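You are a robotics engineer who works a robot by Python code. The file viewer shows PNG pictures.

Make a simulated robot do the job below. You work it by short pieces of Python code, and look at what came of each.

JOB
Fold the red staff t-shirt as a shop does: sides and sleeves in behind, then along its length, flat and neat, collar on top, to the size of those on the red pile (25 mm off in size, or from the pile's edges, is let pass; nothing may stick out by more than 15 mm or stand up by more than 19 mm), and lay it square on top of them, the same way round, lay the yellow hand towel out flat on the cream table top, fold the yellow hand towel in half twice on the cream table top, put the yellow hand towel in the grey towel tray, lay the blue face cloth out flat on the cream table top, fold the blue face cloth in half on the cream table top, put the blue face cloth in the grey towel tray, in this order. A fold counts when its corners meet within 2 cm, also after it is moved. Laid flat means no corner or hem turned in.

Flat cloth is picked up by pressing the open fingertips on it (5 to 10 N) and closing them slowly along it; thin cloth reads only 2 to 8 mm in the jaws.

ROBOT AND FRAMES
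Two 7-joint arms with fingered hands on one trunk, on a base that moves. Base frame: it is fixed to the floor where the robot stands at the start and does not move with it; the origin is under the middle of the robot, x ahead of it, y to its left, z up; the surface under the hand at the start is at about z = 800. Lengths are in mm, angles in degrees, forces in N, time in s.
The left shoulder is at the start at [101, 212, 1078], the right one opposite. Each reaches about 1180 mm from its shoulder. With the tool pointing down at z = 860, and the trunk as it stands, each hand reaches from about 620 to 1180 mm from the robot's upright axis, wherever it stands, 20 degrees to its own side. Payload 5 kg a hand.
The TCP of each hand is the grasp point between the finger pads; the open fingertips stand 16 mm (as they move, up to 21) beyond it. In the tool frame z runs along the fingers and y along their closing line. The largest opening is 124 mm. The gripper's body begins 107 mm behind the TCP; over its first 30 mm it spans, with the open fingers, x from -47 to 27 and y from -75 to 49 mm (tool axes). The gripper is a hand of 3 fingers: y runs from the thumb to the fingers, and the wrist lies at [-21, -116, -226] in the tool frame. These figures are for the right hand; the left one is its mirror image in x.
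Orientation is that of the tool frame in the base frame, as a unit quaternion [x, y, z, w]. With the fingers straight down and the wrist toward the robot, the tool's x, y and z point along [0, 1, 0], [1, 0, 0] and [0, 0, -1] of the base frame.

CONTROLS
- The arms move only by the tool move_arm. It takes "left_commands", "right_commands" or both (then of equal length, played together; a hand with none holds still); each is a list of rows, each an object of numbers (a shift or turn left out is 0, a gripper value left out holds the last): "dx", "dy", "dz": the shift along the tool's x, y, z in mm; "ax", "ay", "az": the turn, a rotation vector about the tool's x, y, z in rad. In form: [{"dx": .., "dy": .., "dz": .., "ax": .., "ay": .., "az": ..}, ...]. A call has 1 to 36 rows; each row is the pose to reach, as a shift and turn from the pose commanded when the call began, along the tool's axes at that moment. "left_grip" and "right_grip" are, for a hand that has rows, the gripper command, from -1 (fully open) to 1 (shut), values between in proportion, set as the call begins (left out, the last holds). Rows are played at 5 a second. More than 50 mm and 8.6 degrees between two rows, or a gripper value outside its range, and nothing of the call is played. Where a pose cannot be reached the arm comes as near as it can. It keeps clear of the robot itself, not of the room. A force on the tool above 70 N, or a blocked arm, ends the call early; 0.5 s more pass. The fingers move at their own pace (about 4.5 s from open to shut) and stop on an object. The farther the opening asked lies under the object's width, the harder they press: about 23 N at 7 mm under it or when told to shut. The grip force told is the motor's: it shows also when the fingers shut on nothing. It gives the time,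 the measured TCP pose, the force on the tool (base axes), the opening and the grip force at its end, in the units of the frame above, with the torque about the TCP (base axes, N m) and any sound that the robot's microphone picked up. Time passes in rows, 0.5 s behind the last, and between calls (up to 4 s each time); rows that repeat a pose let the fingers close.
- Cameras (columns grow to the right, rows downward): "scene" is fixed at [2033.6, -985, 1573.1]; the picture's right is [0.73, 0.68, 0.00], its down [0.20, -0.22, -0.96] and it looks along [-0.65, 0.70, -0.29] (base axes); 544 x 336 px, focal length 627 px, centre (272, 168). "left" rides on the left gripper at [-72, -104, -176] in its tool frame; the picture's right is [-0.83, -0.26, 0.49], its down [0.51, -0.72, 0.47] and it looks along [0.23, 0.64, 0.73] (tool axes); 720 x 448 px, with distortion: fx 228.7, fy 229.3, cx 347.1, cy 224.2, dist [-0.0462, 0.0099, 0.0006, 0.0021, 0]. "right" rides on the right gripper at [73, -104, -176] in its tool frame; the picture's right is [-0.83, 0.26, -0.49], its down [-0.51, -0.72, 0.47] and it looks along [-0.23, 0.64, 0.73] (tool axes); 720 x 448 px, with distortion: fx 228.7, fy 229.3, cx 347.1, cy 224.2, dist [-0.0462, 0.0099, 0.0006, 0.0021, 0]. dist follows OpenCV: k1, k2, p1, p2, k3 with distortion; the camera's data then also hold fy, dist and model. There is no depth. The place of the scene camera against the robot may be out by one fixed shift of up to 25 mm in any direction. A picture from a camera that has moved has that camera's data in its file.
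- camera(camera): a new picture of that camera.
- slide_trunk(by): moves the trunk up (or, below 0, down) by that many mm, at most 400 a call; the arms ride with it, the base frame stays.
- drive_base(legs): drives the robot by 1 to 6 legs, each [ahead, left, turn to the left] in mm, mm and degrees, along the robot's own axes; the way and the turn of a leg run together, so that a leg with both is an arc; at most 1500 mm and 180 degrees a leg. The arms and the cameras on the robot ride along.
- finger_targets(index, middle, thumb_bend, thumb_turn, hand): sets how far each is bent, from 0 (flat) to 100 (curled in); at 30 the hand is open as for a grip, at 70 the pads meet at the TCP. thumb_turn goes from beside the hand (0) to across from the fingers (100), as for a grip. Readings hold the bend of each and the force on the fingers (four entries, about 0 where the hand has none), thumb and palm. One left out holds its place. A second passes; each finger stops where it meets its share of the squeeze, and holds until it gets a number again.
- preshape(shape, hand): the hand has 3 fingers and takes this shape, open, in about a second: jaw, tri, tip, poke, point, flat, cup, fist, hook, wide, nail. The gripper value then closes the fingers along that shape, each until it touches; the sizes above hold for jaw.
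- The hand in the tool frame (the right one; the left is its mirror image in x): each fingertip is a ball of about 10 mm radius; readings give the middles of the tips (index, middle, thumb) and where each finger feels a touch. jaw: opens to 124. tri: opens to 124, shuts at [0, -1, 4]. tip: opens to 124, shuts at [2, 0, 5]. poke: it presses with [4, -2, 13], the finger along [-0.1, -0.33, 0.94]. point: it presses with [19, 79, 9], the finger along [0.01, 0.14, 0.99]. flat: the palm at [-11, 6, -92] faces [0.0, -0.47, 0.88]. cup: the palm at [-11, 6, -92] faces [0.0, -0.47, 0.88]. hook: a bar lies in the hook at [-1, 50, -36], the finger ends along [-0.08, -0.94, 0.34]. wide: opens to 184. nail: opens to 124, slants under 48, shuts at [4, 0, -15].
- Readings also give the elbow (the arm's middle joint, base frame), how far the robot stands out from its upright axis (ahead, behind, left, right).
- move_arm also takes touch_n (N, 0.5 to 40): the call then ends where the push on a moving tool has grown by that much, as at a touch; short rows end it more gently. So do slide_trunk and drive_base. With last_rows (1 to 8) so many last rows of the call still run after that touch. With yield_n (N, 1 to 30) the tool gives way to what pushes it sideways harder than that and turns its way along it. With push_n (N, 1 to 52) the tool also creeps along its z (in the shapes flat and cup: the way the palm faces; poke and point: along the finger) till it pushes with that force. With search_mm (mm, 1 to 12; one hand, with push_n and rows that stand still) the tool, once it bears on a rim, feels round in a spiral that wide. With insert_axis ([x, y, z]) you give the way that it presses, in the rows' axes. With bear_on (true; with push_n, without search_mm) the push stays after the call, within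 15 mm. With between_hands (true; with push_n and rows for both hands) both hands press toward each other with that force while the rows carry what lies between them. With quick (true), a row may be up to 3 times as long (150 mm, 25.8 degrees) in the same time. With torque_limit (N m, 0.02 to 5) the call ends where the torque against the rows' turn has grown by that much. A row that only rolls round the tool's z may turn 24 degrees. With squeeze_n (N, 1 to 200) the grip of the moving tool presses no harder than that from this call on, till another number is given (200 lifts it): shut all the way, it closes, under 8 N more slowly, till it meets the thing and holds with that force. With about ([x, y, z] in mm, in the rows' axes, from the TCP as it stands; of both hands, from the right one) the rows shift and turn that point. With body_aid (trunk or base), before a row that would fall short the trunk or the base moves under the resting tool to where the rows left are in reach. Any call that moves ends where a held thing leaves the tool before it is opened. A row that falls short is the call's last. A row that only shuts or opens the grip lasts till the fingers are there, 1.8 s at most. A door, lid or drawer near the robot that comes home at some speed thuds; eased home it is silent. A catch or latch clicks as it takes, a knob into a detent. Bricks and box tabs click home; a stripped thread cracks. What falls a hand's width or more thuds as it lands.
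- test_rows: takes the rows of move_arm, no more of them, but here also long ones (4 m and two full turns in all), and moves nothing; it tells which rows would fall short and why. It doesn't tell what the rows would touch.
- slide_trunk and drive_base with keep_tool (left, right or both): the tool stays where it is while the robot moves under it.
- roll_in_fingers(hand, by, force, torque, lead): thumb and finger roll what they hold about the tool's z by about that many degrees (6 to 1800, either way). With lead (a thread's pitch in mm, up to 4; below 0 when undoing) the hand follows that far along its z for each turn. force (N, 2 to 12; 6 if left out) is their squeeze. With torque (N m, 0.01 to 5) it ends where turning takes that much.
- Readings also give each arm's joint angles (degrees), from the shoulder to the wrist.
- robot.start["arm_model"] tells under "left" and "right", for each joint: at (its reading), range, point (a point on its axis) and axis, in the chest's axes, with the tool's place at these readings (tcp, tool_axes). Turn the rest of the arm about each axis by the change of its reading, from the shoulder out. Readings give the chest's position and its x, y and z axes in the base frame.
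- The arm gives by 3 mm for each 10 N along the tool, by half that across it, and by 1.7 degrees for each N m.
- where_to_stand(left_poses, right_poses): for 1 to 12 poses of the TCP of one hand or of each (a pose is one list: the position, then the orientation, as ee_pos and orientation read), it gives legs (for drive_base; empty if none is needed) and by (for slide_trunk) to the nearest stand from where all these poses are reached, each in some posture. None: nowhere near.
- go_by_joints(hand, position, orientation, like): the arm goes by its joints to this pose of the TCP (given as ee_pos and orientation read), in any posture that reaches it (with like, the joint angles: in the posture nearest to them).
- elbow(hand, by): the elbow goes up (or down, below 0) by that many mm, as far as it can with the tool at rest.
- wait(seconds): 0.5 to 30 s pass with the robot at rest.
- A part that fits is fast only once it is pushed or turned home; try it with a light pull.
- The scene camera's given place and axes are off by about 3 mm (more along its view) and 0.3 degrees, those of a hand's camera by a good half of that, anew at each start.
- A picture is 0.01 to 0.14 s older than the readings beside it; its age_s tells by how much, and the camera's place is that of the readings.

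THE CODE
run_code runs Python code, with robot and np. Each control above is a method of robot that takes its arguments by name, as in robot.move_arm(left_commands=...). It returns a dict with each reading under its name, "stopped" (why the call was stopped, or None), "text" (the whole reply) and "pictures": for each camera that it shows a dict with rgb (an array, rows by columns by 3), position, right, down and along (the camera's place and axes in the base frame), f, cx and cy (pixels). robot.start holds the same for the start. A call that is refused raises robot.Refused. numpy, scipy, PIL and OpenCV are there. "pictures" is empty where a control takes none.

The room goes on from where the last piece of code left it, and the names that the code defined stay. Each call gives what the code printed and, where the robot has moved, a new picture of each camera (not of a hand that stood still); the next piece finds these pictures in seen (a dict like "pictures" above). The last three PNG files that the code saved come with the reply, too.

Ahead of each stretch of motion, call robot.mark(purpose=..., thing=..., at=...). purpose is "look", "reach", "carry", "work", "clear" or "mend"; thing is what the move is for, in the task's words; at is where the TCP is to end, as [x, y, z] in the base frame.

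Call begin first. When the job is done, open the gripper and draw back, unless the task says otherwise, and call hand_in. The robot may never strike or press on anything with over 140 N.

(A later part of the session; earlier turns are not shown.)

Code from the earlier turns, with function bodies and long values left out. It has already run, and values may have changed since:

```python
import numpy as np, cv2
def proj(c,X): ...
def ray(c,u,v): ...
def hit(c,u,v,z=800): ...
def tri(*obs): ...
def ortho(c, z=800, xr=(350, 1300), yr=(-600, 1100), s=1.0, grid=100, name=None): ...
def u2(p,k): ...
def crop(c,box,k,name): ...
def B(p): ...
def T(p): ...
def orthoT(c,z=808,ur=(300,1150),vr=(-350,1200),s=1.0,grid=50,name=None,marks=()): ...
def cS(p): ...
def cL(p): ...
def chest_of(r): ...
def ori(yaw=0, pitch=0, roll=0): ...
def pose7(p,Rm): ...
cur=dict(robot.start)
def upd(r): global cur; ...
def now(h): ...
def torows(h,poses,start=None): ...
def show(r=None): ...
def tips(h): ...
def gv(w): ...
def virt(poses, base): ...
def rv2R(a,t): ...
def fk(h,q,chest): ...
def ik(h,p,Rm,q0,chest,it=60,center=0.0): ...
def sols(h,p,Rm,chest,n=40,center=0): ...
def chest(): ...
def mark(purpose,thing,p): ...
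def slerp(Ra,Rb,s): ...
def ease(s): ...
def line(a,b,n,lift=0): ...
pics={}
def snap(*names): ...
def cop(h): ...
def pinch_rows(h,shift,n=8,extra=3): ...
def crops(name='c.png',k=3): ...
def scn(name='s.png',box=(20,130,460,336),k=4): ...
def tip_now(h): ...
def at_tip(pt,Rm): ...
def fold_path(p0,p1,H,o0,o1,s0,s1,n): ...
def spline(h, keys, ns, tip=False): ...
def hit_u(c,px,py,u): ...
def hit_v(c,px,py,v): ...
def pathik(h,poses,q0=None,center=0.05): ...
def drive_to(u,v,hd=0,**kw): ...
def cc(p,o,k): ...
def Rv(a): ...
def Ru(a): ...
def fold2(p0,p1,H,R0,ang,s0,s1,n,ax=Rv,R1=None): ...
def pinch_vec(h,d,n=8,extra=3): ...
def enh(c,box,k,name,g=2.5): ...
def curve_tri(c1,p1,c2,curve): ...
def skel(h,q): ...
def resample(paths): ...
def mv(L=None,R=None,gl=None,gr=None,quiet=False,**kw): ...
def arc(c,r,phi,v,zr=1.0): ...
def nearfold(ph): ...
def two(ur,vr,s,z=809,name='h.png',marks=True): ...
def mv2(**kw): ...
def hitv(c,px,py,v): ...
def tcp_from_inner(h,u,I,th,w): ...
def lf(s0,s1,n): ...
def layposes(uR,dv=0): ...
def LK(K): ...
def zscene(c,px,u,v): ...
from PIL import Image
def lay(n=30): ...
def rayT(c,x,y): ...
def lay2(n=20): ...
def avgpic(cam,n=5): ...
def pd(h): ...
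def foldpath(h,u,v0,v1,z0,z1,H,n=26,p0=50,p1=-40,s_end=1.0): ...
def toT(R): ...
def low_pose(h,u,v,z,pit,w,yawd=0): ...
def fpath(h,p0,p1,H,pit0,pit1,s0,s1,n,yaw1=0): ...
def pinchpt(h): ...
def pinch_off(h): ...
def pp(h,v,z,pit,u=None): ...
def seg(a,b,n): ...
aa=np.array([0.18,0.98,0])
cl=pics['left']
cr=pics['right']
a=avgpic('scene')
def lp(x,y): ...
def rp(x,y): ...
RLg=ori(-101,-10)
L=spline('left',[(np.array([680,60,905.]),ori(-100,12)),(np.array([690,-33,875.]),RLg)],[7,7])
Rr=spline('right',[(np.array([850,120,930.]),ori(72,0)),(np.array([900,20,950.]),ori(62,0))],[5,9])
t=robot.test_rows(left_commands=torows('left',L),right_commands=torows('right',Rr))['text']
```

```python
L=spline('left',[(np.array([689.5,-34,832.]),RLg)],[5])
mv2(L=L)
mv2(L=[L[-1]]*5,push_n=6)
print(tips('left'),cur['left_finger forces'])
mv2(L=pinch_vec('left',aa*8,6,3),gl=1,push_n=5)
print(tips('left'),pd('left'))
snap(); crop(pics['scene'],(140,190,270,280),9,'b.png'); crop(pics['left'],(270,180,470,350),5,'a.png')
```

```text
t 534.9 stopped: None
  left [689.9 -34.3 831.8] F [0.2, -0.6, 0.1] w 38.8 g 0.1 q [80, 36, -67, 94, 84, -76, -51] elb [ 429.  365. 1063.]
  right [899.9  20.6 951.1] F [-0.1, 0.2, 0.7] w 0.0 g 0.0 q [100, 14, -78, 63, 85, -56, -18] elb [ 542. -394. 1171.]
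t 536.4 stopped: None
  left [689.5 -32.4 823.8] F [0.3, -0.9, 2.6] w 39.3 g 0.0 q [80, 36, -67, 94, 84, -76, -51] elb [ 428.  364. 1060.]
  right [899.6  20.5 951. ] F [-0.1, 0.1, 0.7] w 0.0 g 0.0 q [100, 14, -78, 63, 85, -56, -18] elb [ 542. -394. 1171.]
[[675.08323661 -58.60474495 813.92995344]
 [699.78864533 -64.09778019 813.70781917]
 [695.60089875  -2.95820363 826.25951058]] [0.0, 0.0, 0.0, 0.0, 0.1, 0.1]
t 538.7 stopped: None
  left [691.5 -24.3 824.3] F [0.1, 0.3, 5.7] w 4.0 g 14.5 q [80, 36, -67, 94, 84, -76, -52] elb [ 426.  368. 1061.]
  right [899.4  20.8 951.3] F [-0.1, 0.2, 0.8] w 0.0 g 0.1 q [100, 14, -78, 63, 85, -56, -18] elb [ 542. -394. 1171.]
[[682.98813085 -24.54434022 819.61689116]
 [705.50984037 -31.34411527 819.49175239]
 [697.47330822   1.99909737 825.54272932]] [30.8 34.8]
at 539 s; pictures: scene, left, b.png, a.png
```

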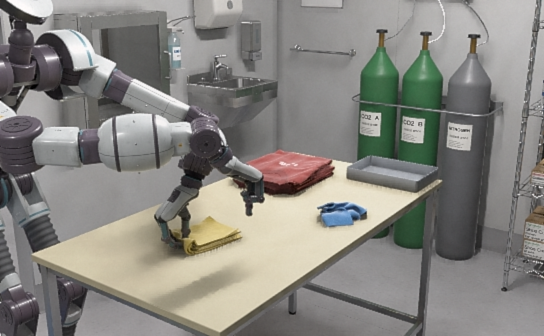

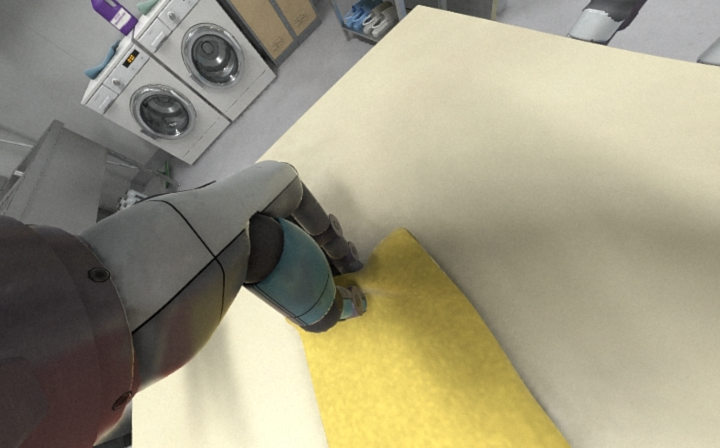

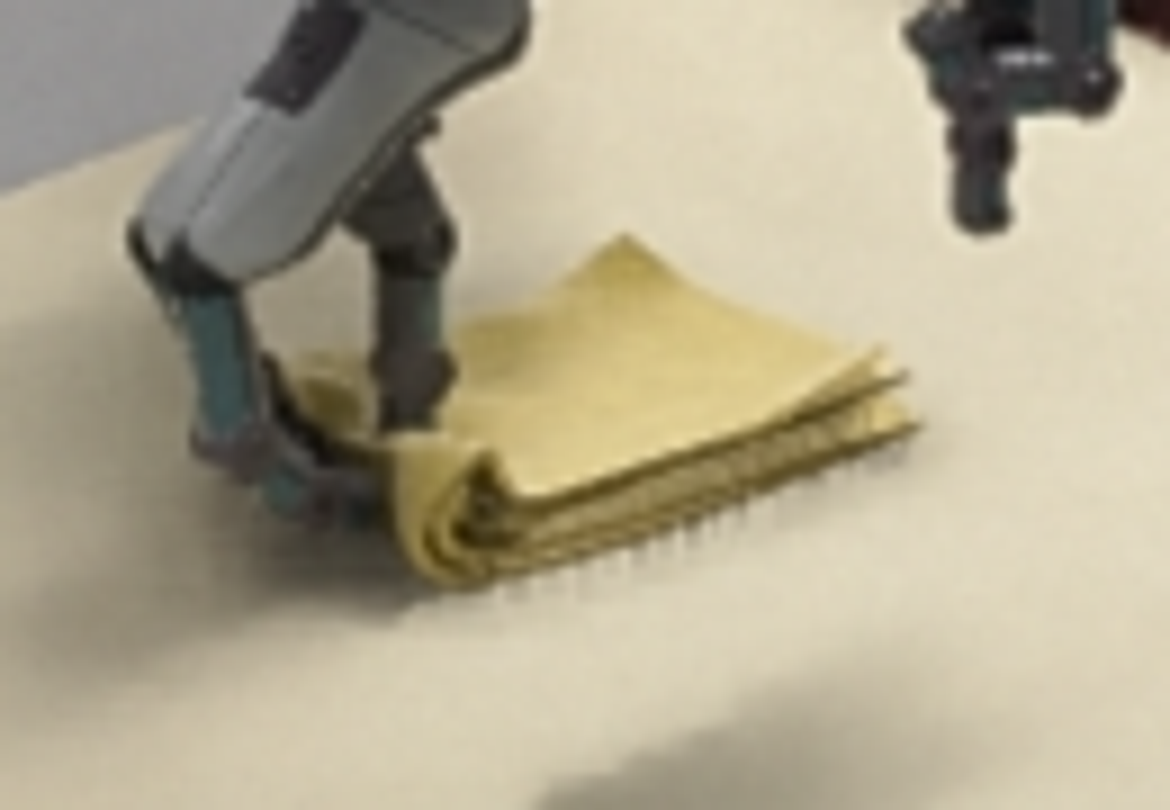

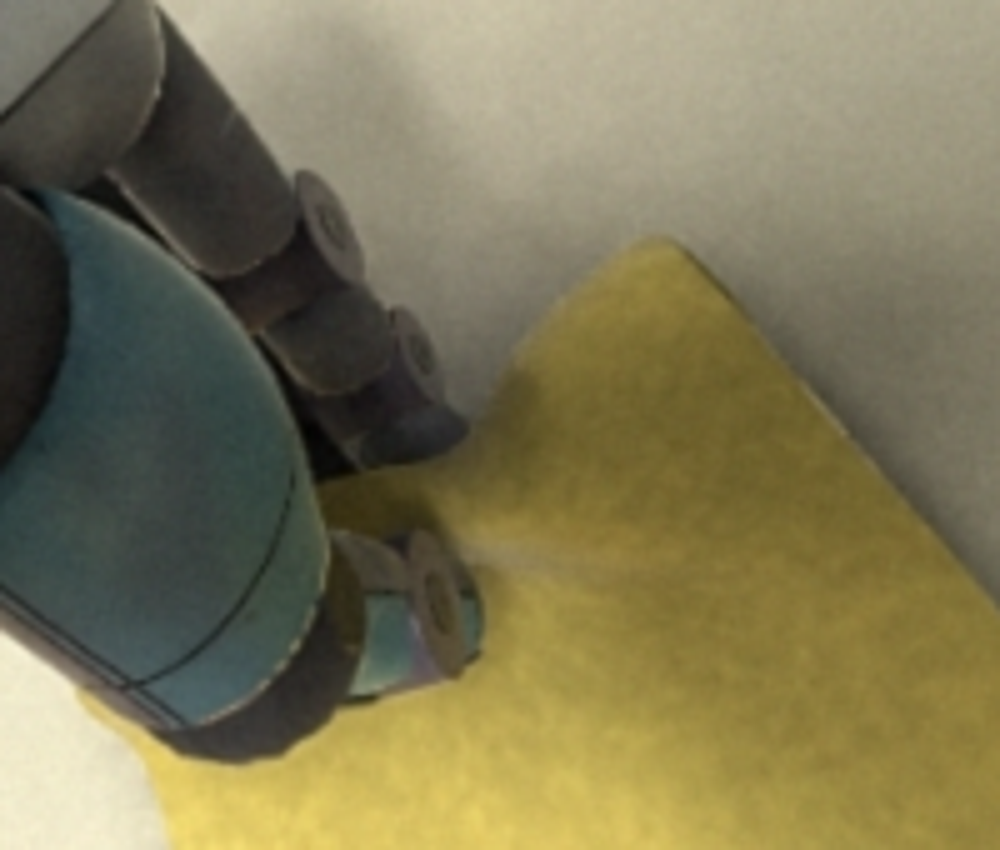

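```python
L=spline('left',[(np.array([694,-10,880.]),ori(-99,-10)),(np.array([700,45,972.]),ori(-92,-8))],[5,8])
mv2(L=L)
snap(); crop(pics['scene'],(140,150,270,280),8,'b.png'); crop(pics['left'],(230,180,480,448),4,'a.png')
```

```text
t 541.8 stopped: None
  left [699.8  45.4 969.7] F [0.2, -0.3, -0.4] w 0.0 g 13.4 q [86, 45, -59, 100, 92, -82, -43] elb [ 409.  428. 1122.]
  right [899.9  20.6 950.9] F [-0.1, 0.2, 0.7] w 0.0 g 0.0 q [100, 14, -78, 63, 85, -56, -18] elb [ 542. -394. 1171.]
at 542 s; pictures: scene, left, b.png, a.png
```

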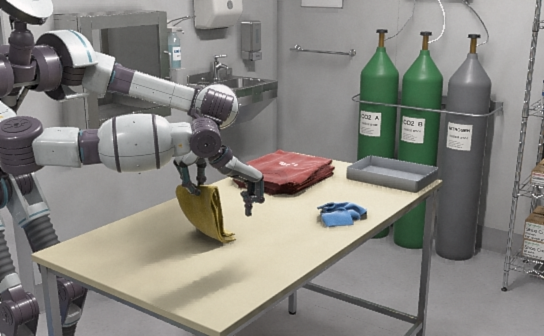

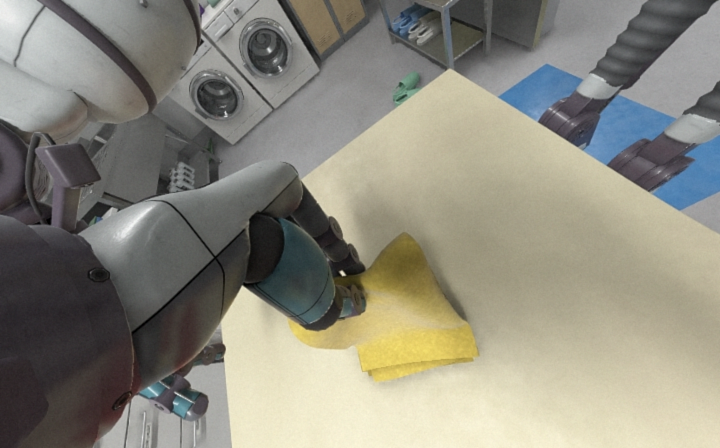

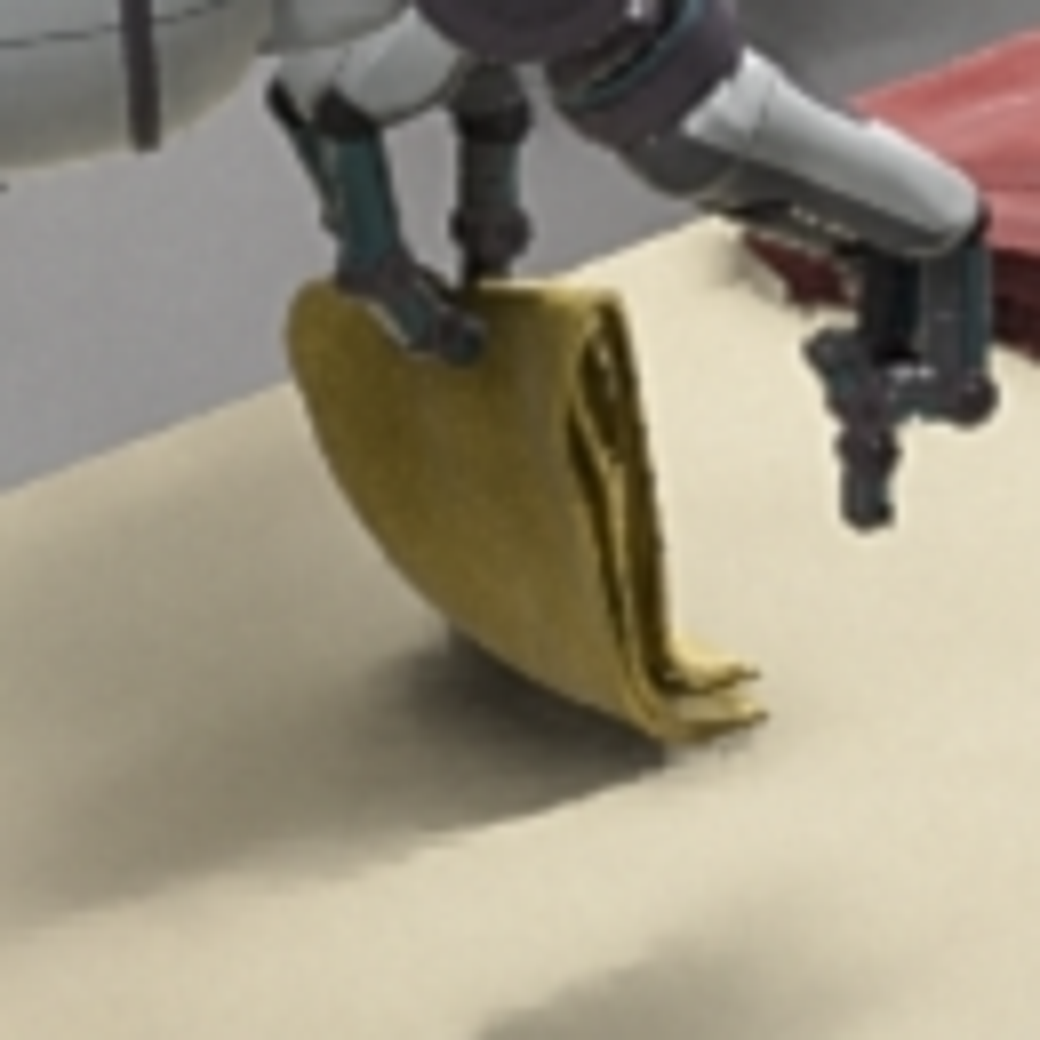

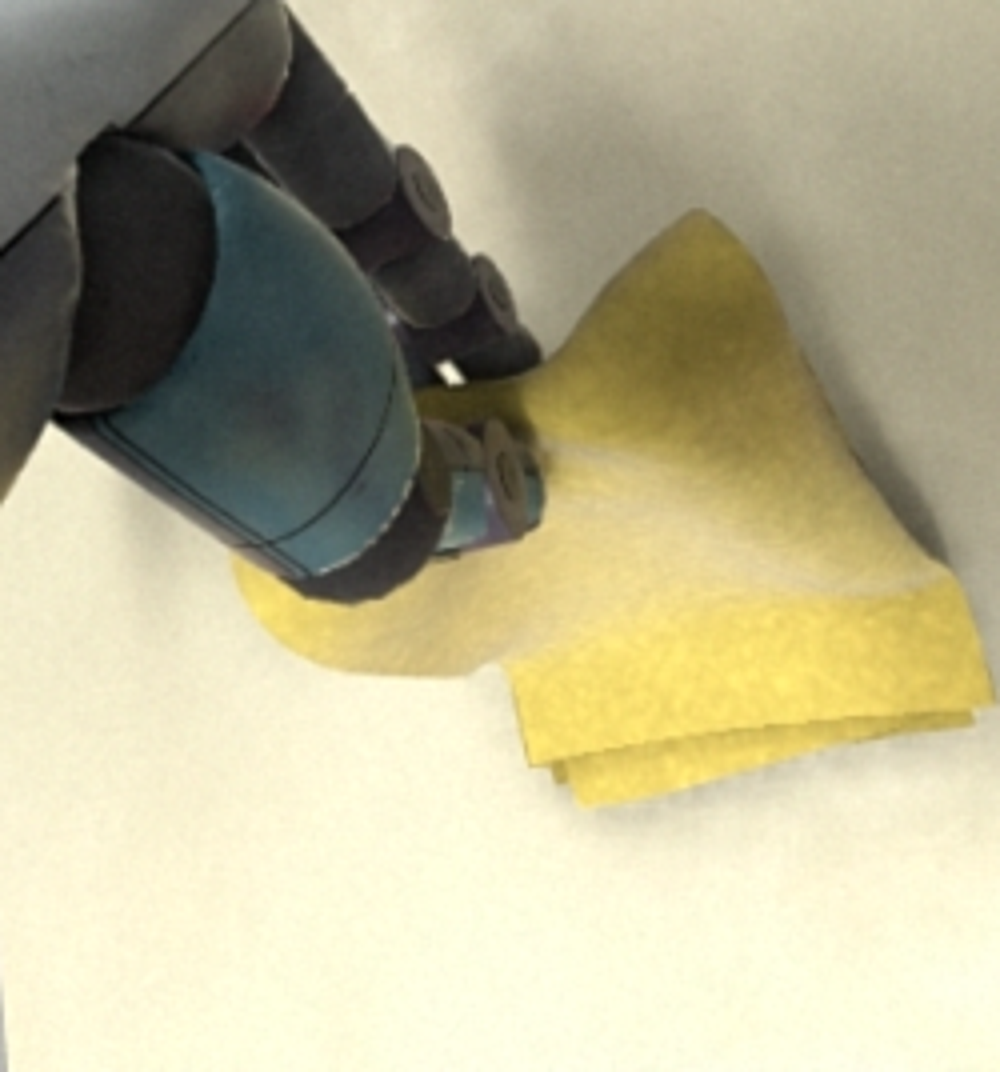

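```python
snap()
for c in pics: Image.fromarray(pics[c]['rgb']).save(f'/tmp/{c}.png')
```

```text
at 542 s; pictures: scene.png, left.png, right.png
```

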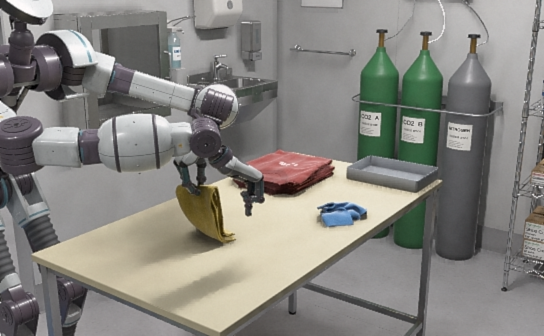

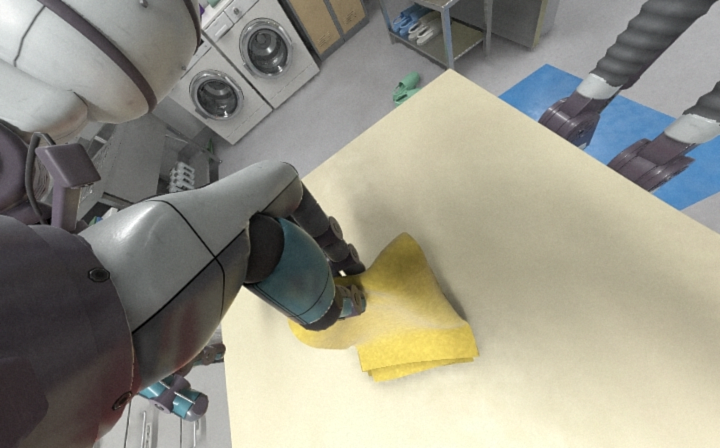

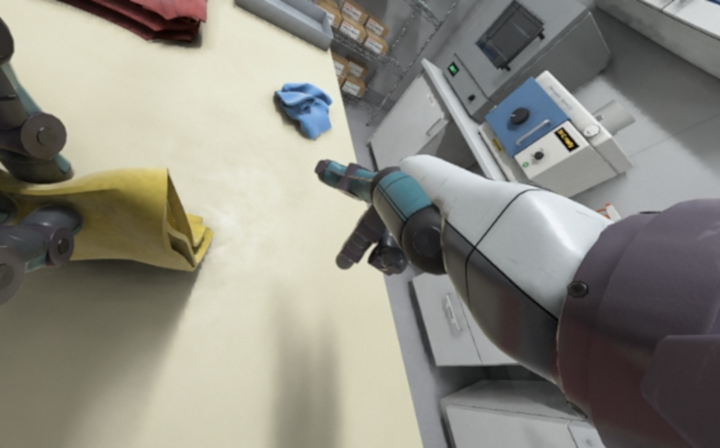

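```python
def avgset(n=6):
    out={}
    for c in ('scene','left','right'):
        ps=[robot.camera(camera=c)['pictures'][c] for i in range(n)]
        p=dict(ps[-1]); p['rgb']=np.mean([q['rgb'].astype(float) for q in ps],0).round().astype(np.uint8); out[c]=p
    return out
Y20=avgset()
crop(Y20['left'],(330,290,500,400),6,'a.png'); crop(Y20['right'],(120,150,240,290),6,'b.png'); crop(Y20['scene'],(165,170,255,255),10,'c.png')
print(now('left'),pd('left'),tips('left'))
```

```text
(array([699.81443674,  45.4483677 , 969.7       ]), array([[ 9.95935268e-01,  8.92442476e-02, -1.21822055e-02],
       [ 9.00715824e-02, -9.86438903e-01,  1.37205687e-01],
       [ 2.27816835e-04, -1.37745253e-01, -9.90467664e-01]])) [29.3 32.8] [[690.39670277  45.08681279 965.25977874]
 [715.87845488  41.28939795 963.5509926 ]
 [703.42198781  70.97647977 969.7327077 ]]
at 542 s; pictures: a.png, b.png, c.png
```

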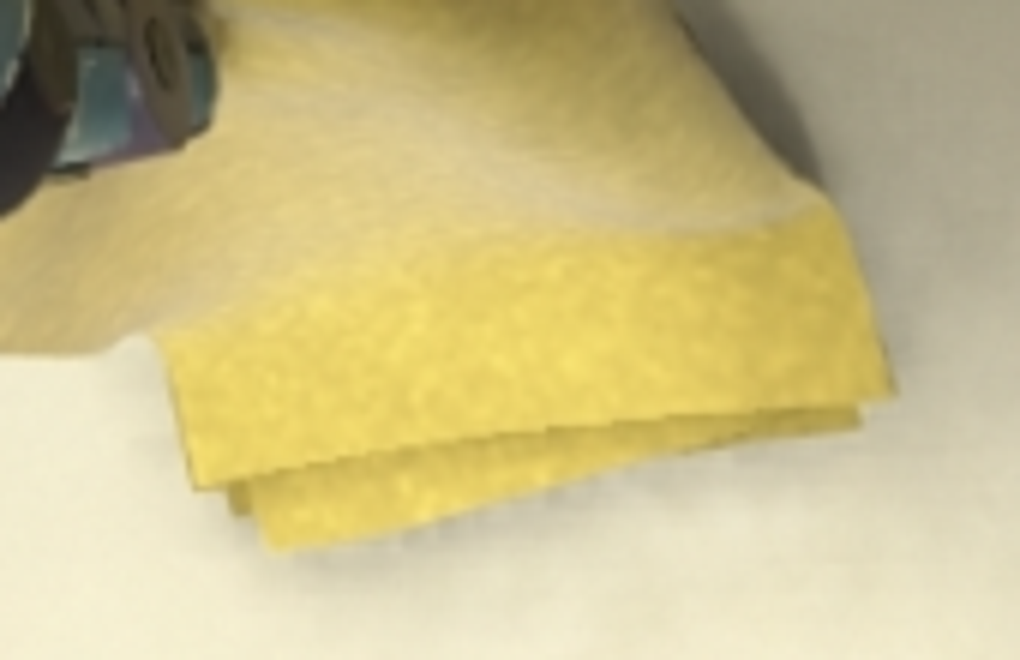

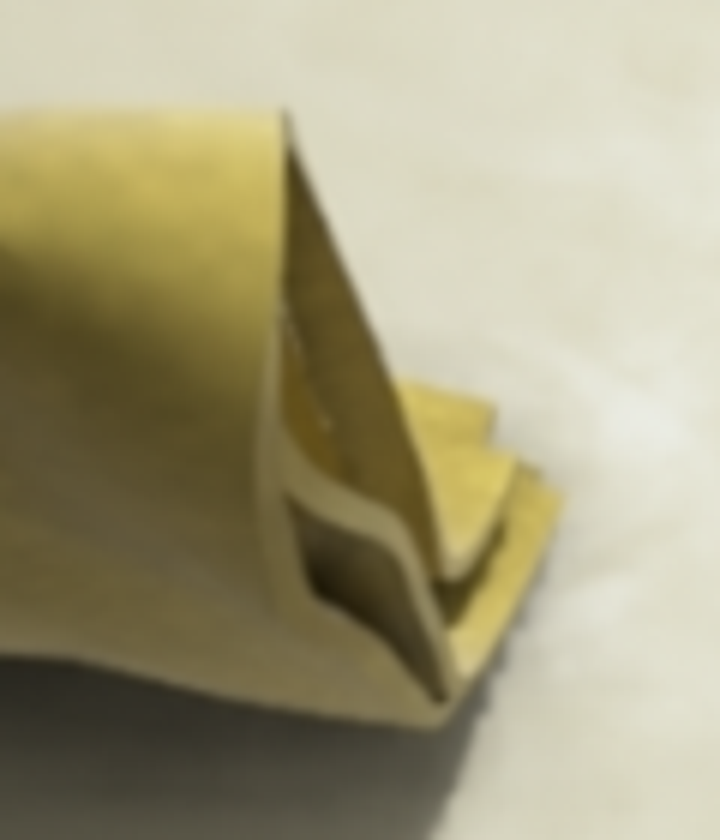

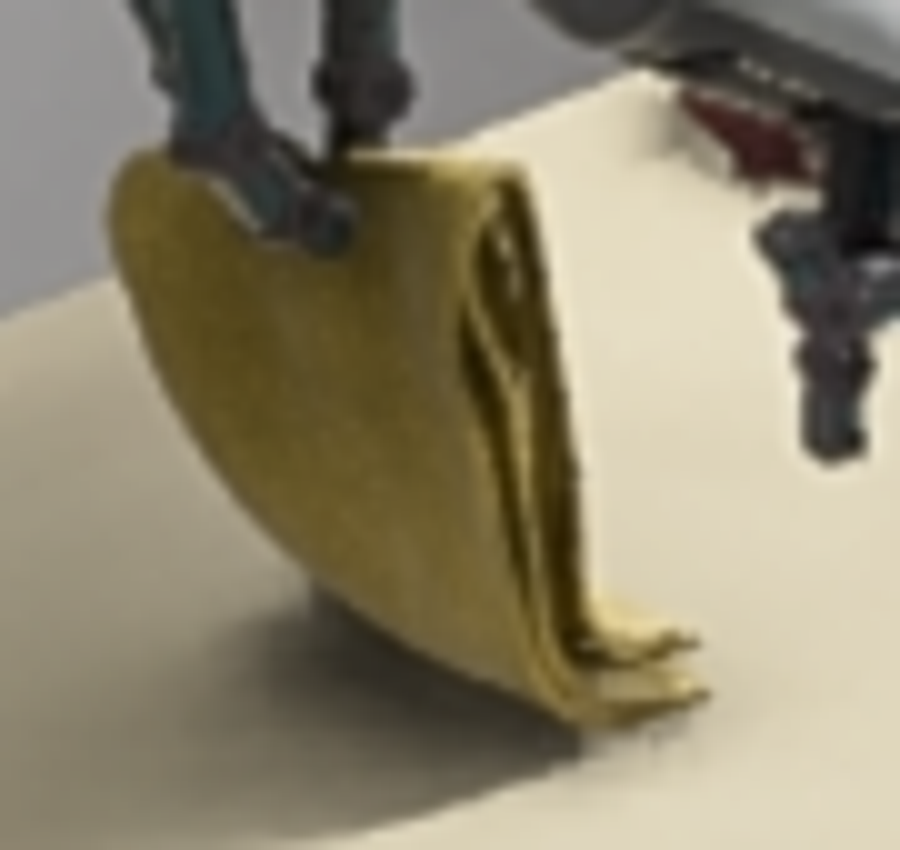

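```python
L_,R_,S_=Y20['left'],Y20['right'],Y20['scene']
for n,l,r,s in [('top',(362.2,371.7),(206.3,225.8),(234.7,234)),('2nd',(368.3,375.8),(210,228),None),('3rd',(375.3,382),(214.5,232.5),(236,239.5)),('nearTop',(480,356),(202.8,217.5),None)]:
    X,res=tri((L_,*l),(R_,*r)); print(n,T(X).round(0),res)
    if s: 
        X,res=tri((L_,*l),(S_,*s)); print('  L+S',T(X).round(0),res)
        X,res=tri((R_,*r),(S_,*s)); print('  R+S',T(X).round(0),res)
print(T(L_['position']),T(R_['position']))
for z in (808,815,822): print(z,T(hit(L_,473.5,361,z)).round(0))
two((560,860),(-50,200),2.5,z=815,name='h.png')
```

```text
top [780. 120. 834.] [np.float64(3.1), np.float64(3.1)]
  L+S [784. 120. 828.] [np.float64(2.5), np.float64(2.5)]
  R+S [778. 123. 824.] [np.float64(0.4), np.float64(0.4)]
2nd [784. 127. 813.] [np.float64(2.5), np.float64(2.5)]
3rd [790. 138. 781.] [np.float64(3.3), np.float64(3.3)]
  L+S [779. 136. 804.] [np.float64(5.3), np.float64(5.3)]
  R+S [787. 120. 810.] [np.float64(1.3), np.float64(1.3)]
nearTop [706. 179. 723.] [np.float64(62.4), np.float64(62.4)]
[ 630.23893369  127.41482044 1158.9       ] [ 788.00620645  -37.55953407 1127.4       ]
808 [651. 162. 808.]
815 [651. 161. 815.]
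822 [650. 160. 822.]
at 542 s; pictures: h.png
```

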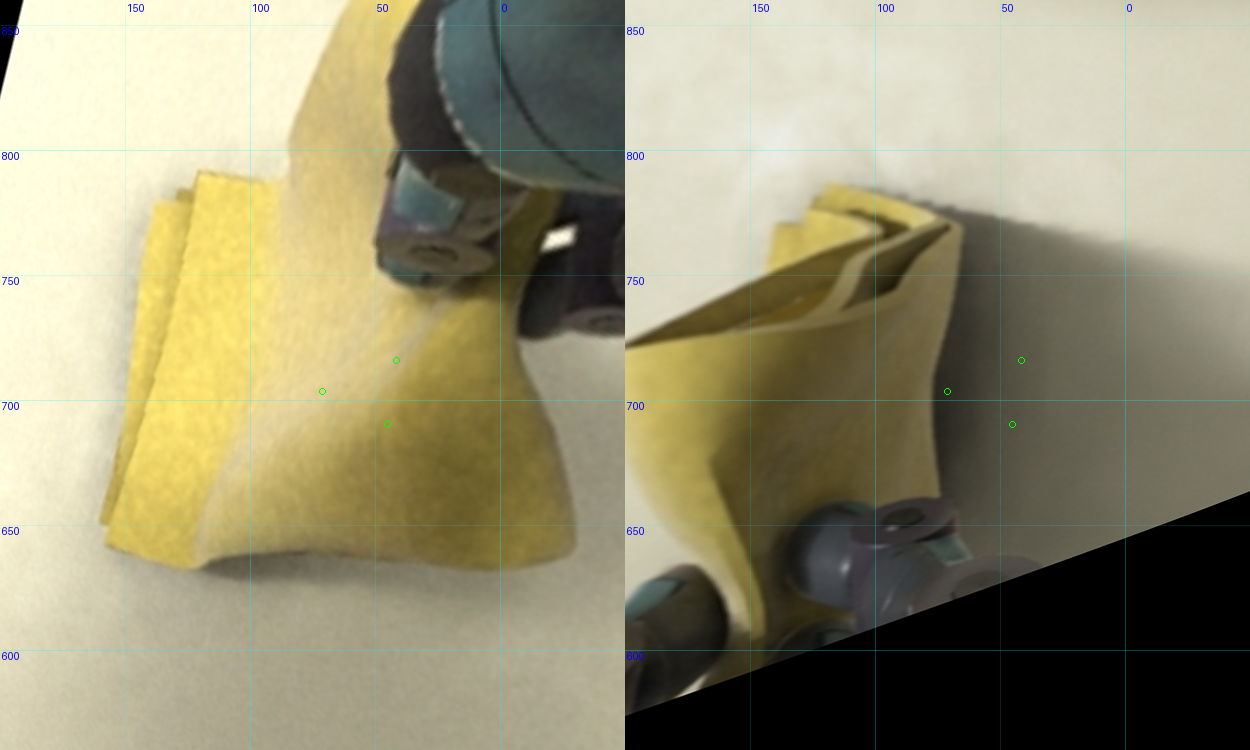

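```python
mark('work','yellow hand towel: lay the folded packet flat on the table',(700,-105,829))
Lp=spline('left',[((700,-20,915),ori(-92,-12)),((700,-72,858),ori(-92,-17)),((700,-105,829),ori(-92,-20))],[6,6,6])
print(robot.test_rows(left_commands=torows('left',Lp))['text'][:300])
r=mv2(L=Lp)
Y21=avgset()
pics.update(Y21)
two((560,860),(-170,170),2.2,z=815,name='h.png')
crop(Y21['scene'],(130,190,260,280),8,'c.png')
```

```text
every row is in reach
left fingertips at the last pose, as now bent (base frame): [[698.0, -17.0, 825.0], [724.0, -17.0, 823.0], [707.0, 8.0, 834.0]]
t 546.0 stopped: None
  left [ 699.4 -105.3  829.4] F [0.6, 0.1, 0.8] w 0.0 g 14.0 q [85, 27, -73, 91, 74, -79, -33] elb [ 475.  294. 1068.]
  right [899.9  20.6 950.2] F [0.1, 0.0, 0.8] w 0.0 g 0.1 q [100, 14, -78, 63, 85, -56, -18] elb [ 542. -394. 1171.]
at 546 s; pictures: scene, left, h.png, c.png
```

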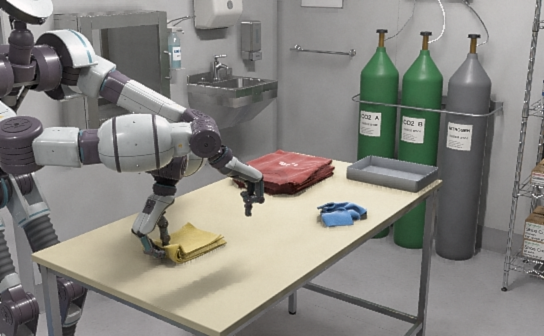

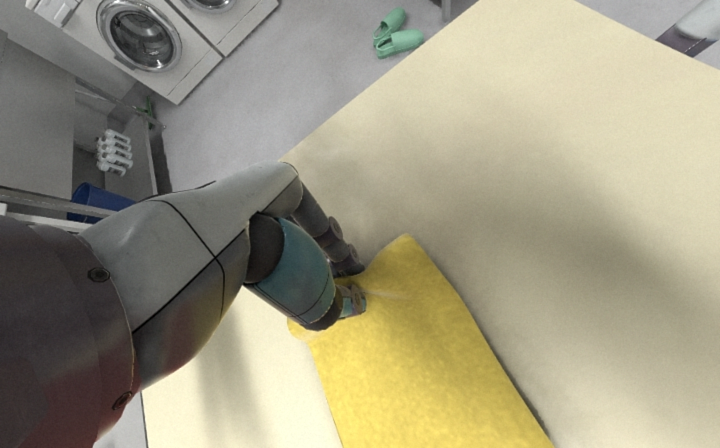

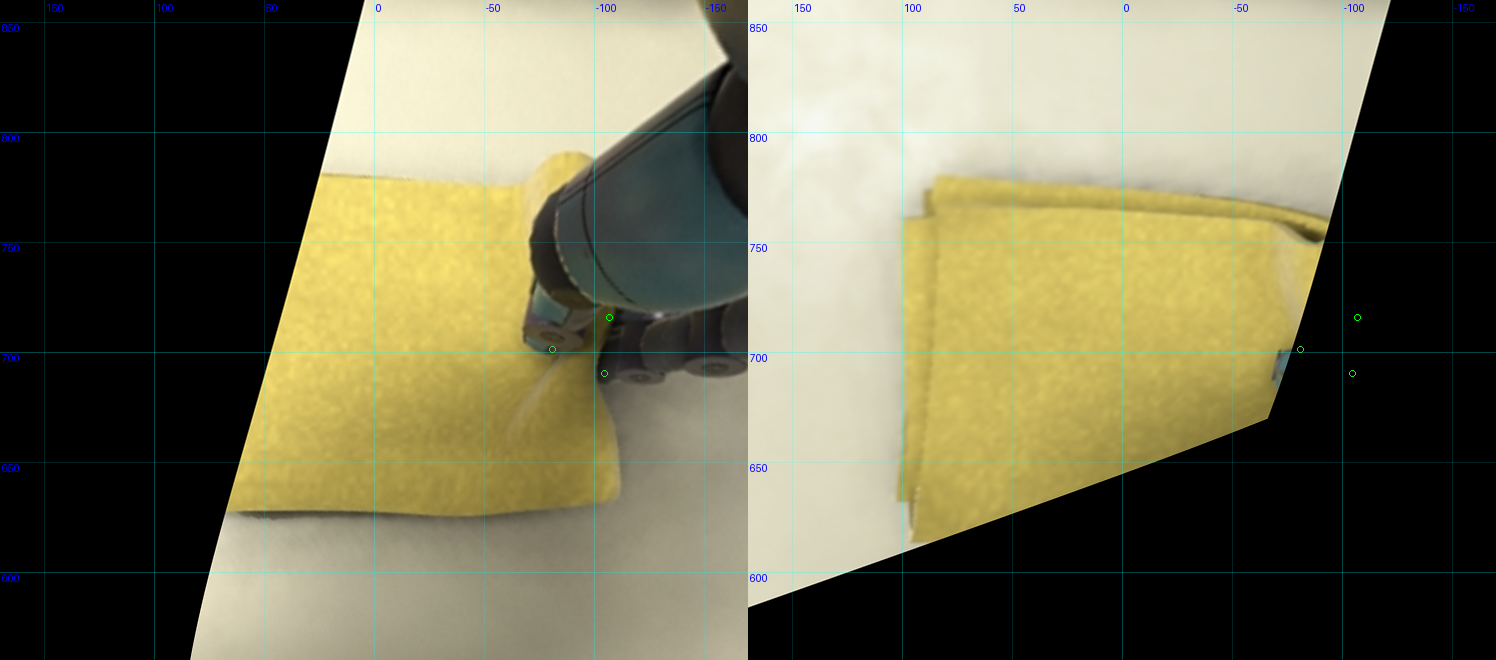

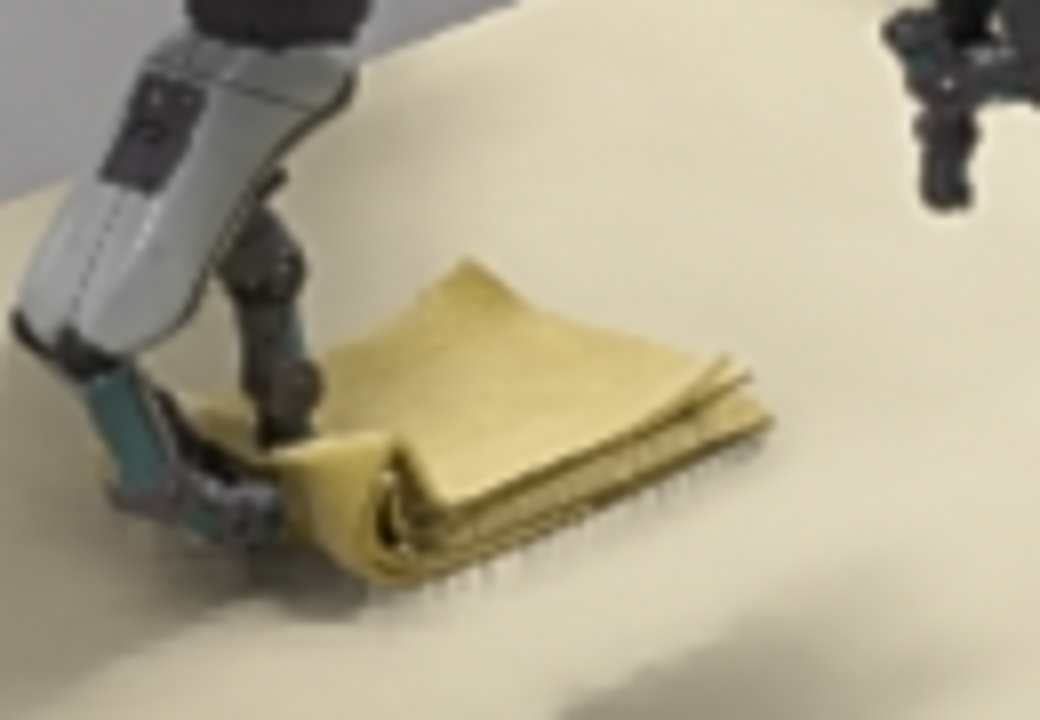

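```python
R_,S_=Y21['right'],Y21['scene']
def back(c,u,v,z=815): return proj(c,B((u,v,z)))
for n,uv,s in [('top',(766,84),(130+733/8,190+355/8)),('2nd',(761,100),(130+752/8,190+375/8)),('3rd',(773,90),(130+775/8,190+420/8)),('bot',(780,85),(130+772/8,190+428/8)),('neartop',(614,96),(130+470/8,190+258/8))]:
    r_=back(R_,*uv); X,res=tri((R_,*r_),(S_,*s)); print(n,np.round(r_,1),T(X).round(0),res)
crop(R_,(0,170,220,340),5,'a.png')
```

```text
top [191.8 255.8] [767.  75. 837.] [np.float64(0.2), np.float64(0.2)]
2nd [189.1 243.5] [760.  96. 820.] [np.float64(1.7), np.float64(1.7)]
3rd [199.  251.5] [772.  93. 805.] [np.float64(0.5), np.float64(0.5)]
bot [204.8 255.6] [778.  87. 807.] [np.float64(2.1), np.float64(2.1)]
neartop [  6.1 236.1] [627.  85. 839.] [np.float64(0.7), np.float64(0.7)]
at 546 s; pictures: a.png
```

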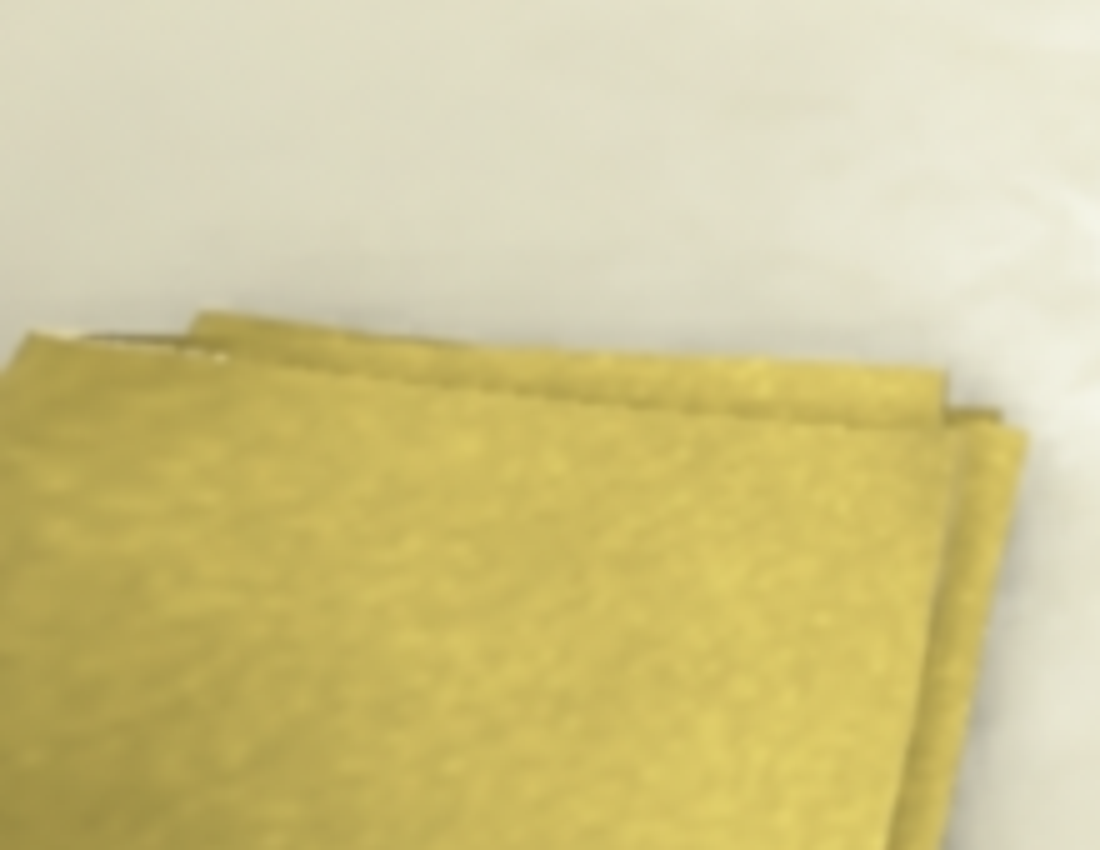

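```python
mark('clear','yellow hand towel',(735,60,915))
p,R=now('left')
Lp=spline('left',[((699,-108,832),ori(-92,-16))],[3])+[(np.array((699,-108,832.)),ori(-92,-16))]*5
r=mv2(L=Lp,gl=gv(48))
print(tips('left').round(0))
mark('reach','yellow hand towel: top corner',(735,60,915))
Lp=spline('left',[((700,-108,885),ori(-92,-10)),((715,-40,915),ori(-92,-4)),((735,60,915),ori(-92,0))],[4,4,5])
print(robot.test_rows(left_commands=torows('left',Lp))['text'][:300])
r=mv2(L=Lp)
Y22=avgset()
pics.update(Y22)
two((560,860),(-170,170),2.2,z=815,name='h.png')
crop(Y22['scene'],(130,190,260,280),8,'c.png')
```

```text
t 548.1 stopped: None
  left [ 699.  -107.8  832. ] F [0.5, -0.3, 0.1] w 49.0 g 0.1 q [84, 28, -71, 92, 75, -77, -34] elb [ 468.  302. 1064.]
  right [900.2  20.4 950.7] F [0.1, 0.2, 0.6] w 0.0 g 0.0 q [100, 14, -78, 63, 85, -56, -18] elb [ 542. -394. 1171.]
[[ 690. -138.  818.]
 [ 713. -139.  818.]
 [ 701.  -73.  838.]]
every row is in reach
left fingertips at the last pose, as now bent (base frame): [[715.0, 118.0, 910.0], [740.0, 119.0, 910.0], [718.0, 187.0, 911.0]]
t 551.2 stopped: None
  left [735.1  60.  914.4] F [-0.3, -0.4, -0.4] w 49.0 g 0.0 q [80, 44, -56, 92, 96, -76, -55] elb [ 395.  424. 1089.]
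  right [900.2  20.2 950.5] F [0.2, 0.1, 0.5] w 0.0 g 0.1 q [100, 14, -78, 63, 85, -56, -18] elb [ 542. -394. 1170.]
at 551 s; pictures: scene, left, h.png, c.png
```

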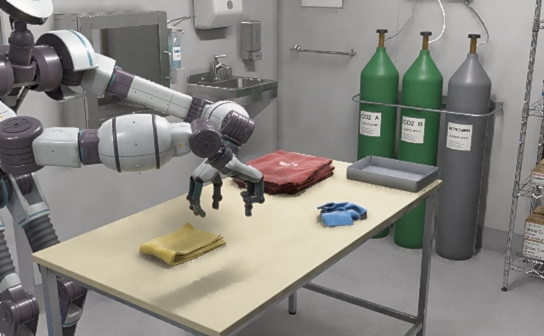

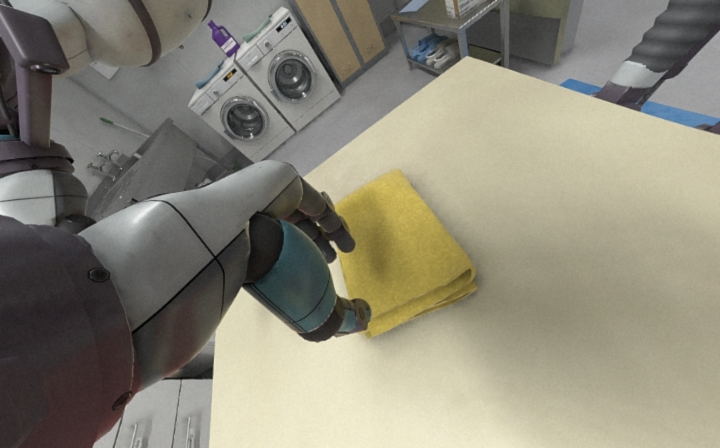

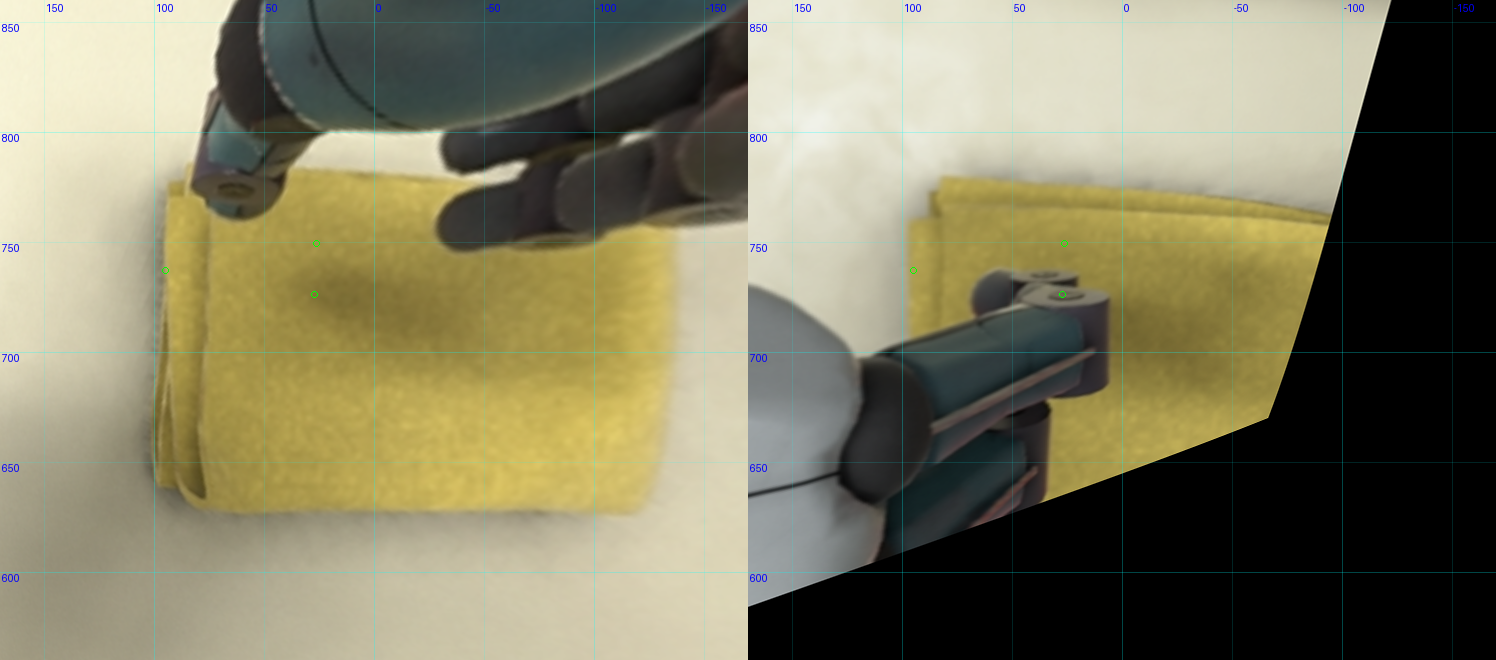

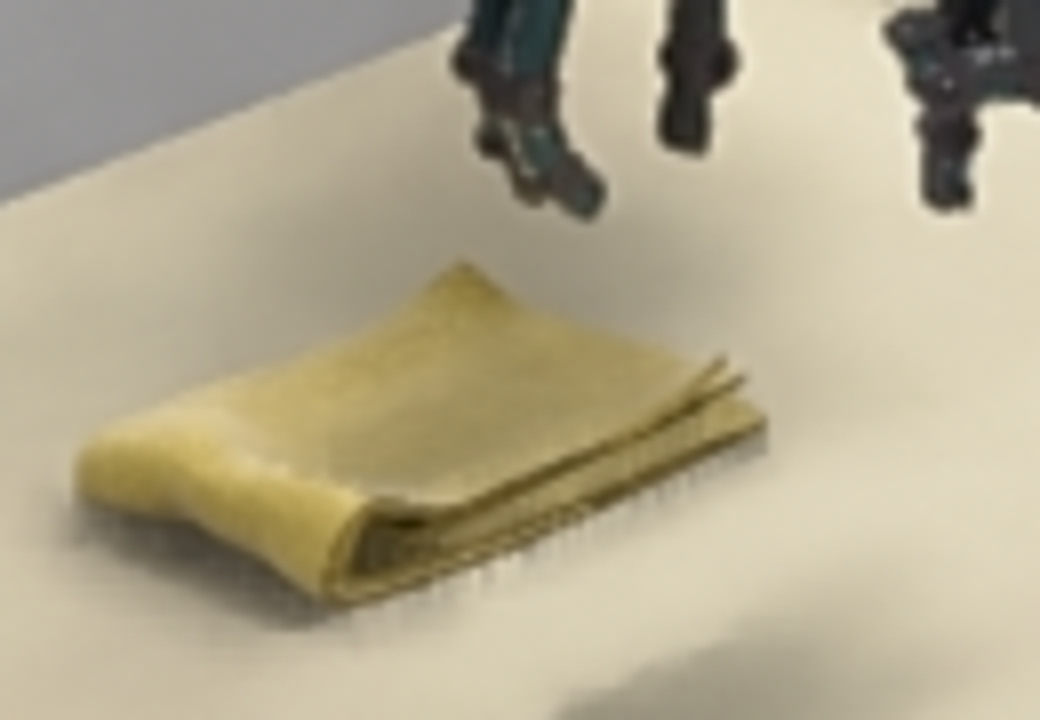

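```python
pics.update(Y22)
two((720,800),(40,120),8,z=815,name='h.png',marks=False)
crop(Y22['left'],(350,260,490,350),8,'a.png')
crop(Y22['scene'],(200,220,240,255),24,'c.png')
print(T(Y22['left']['position']),T(Y22['right']['position']))
```

```text
[ 665.46795882  167.71724949 1090.3       ] [ 788.08035127  -37.77049033 1127.2       ]
at 551 s; pictures: h.png, a.png, c.png
```

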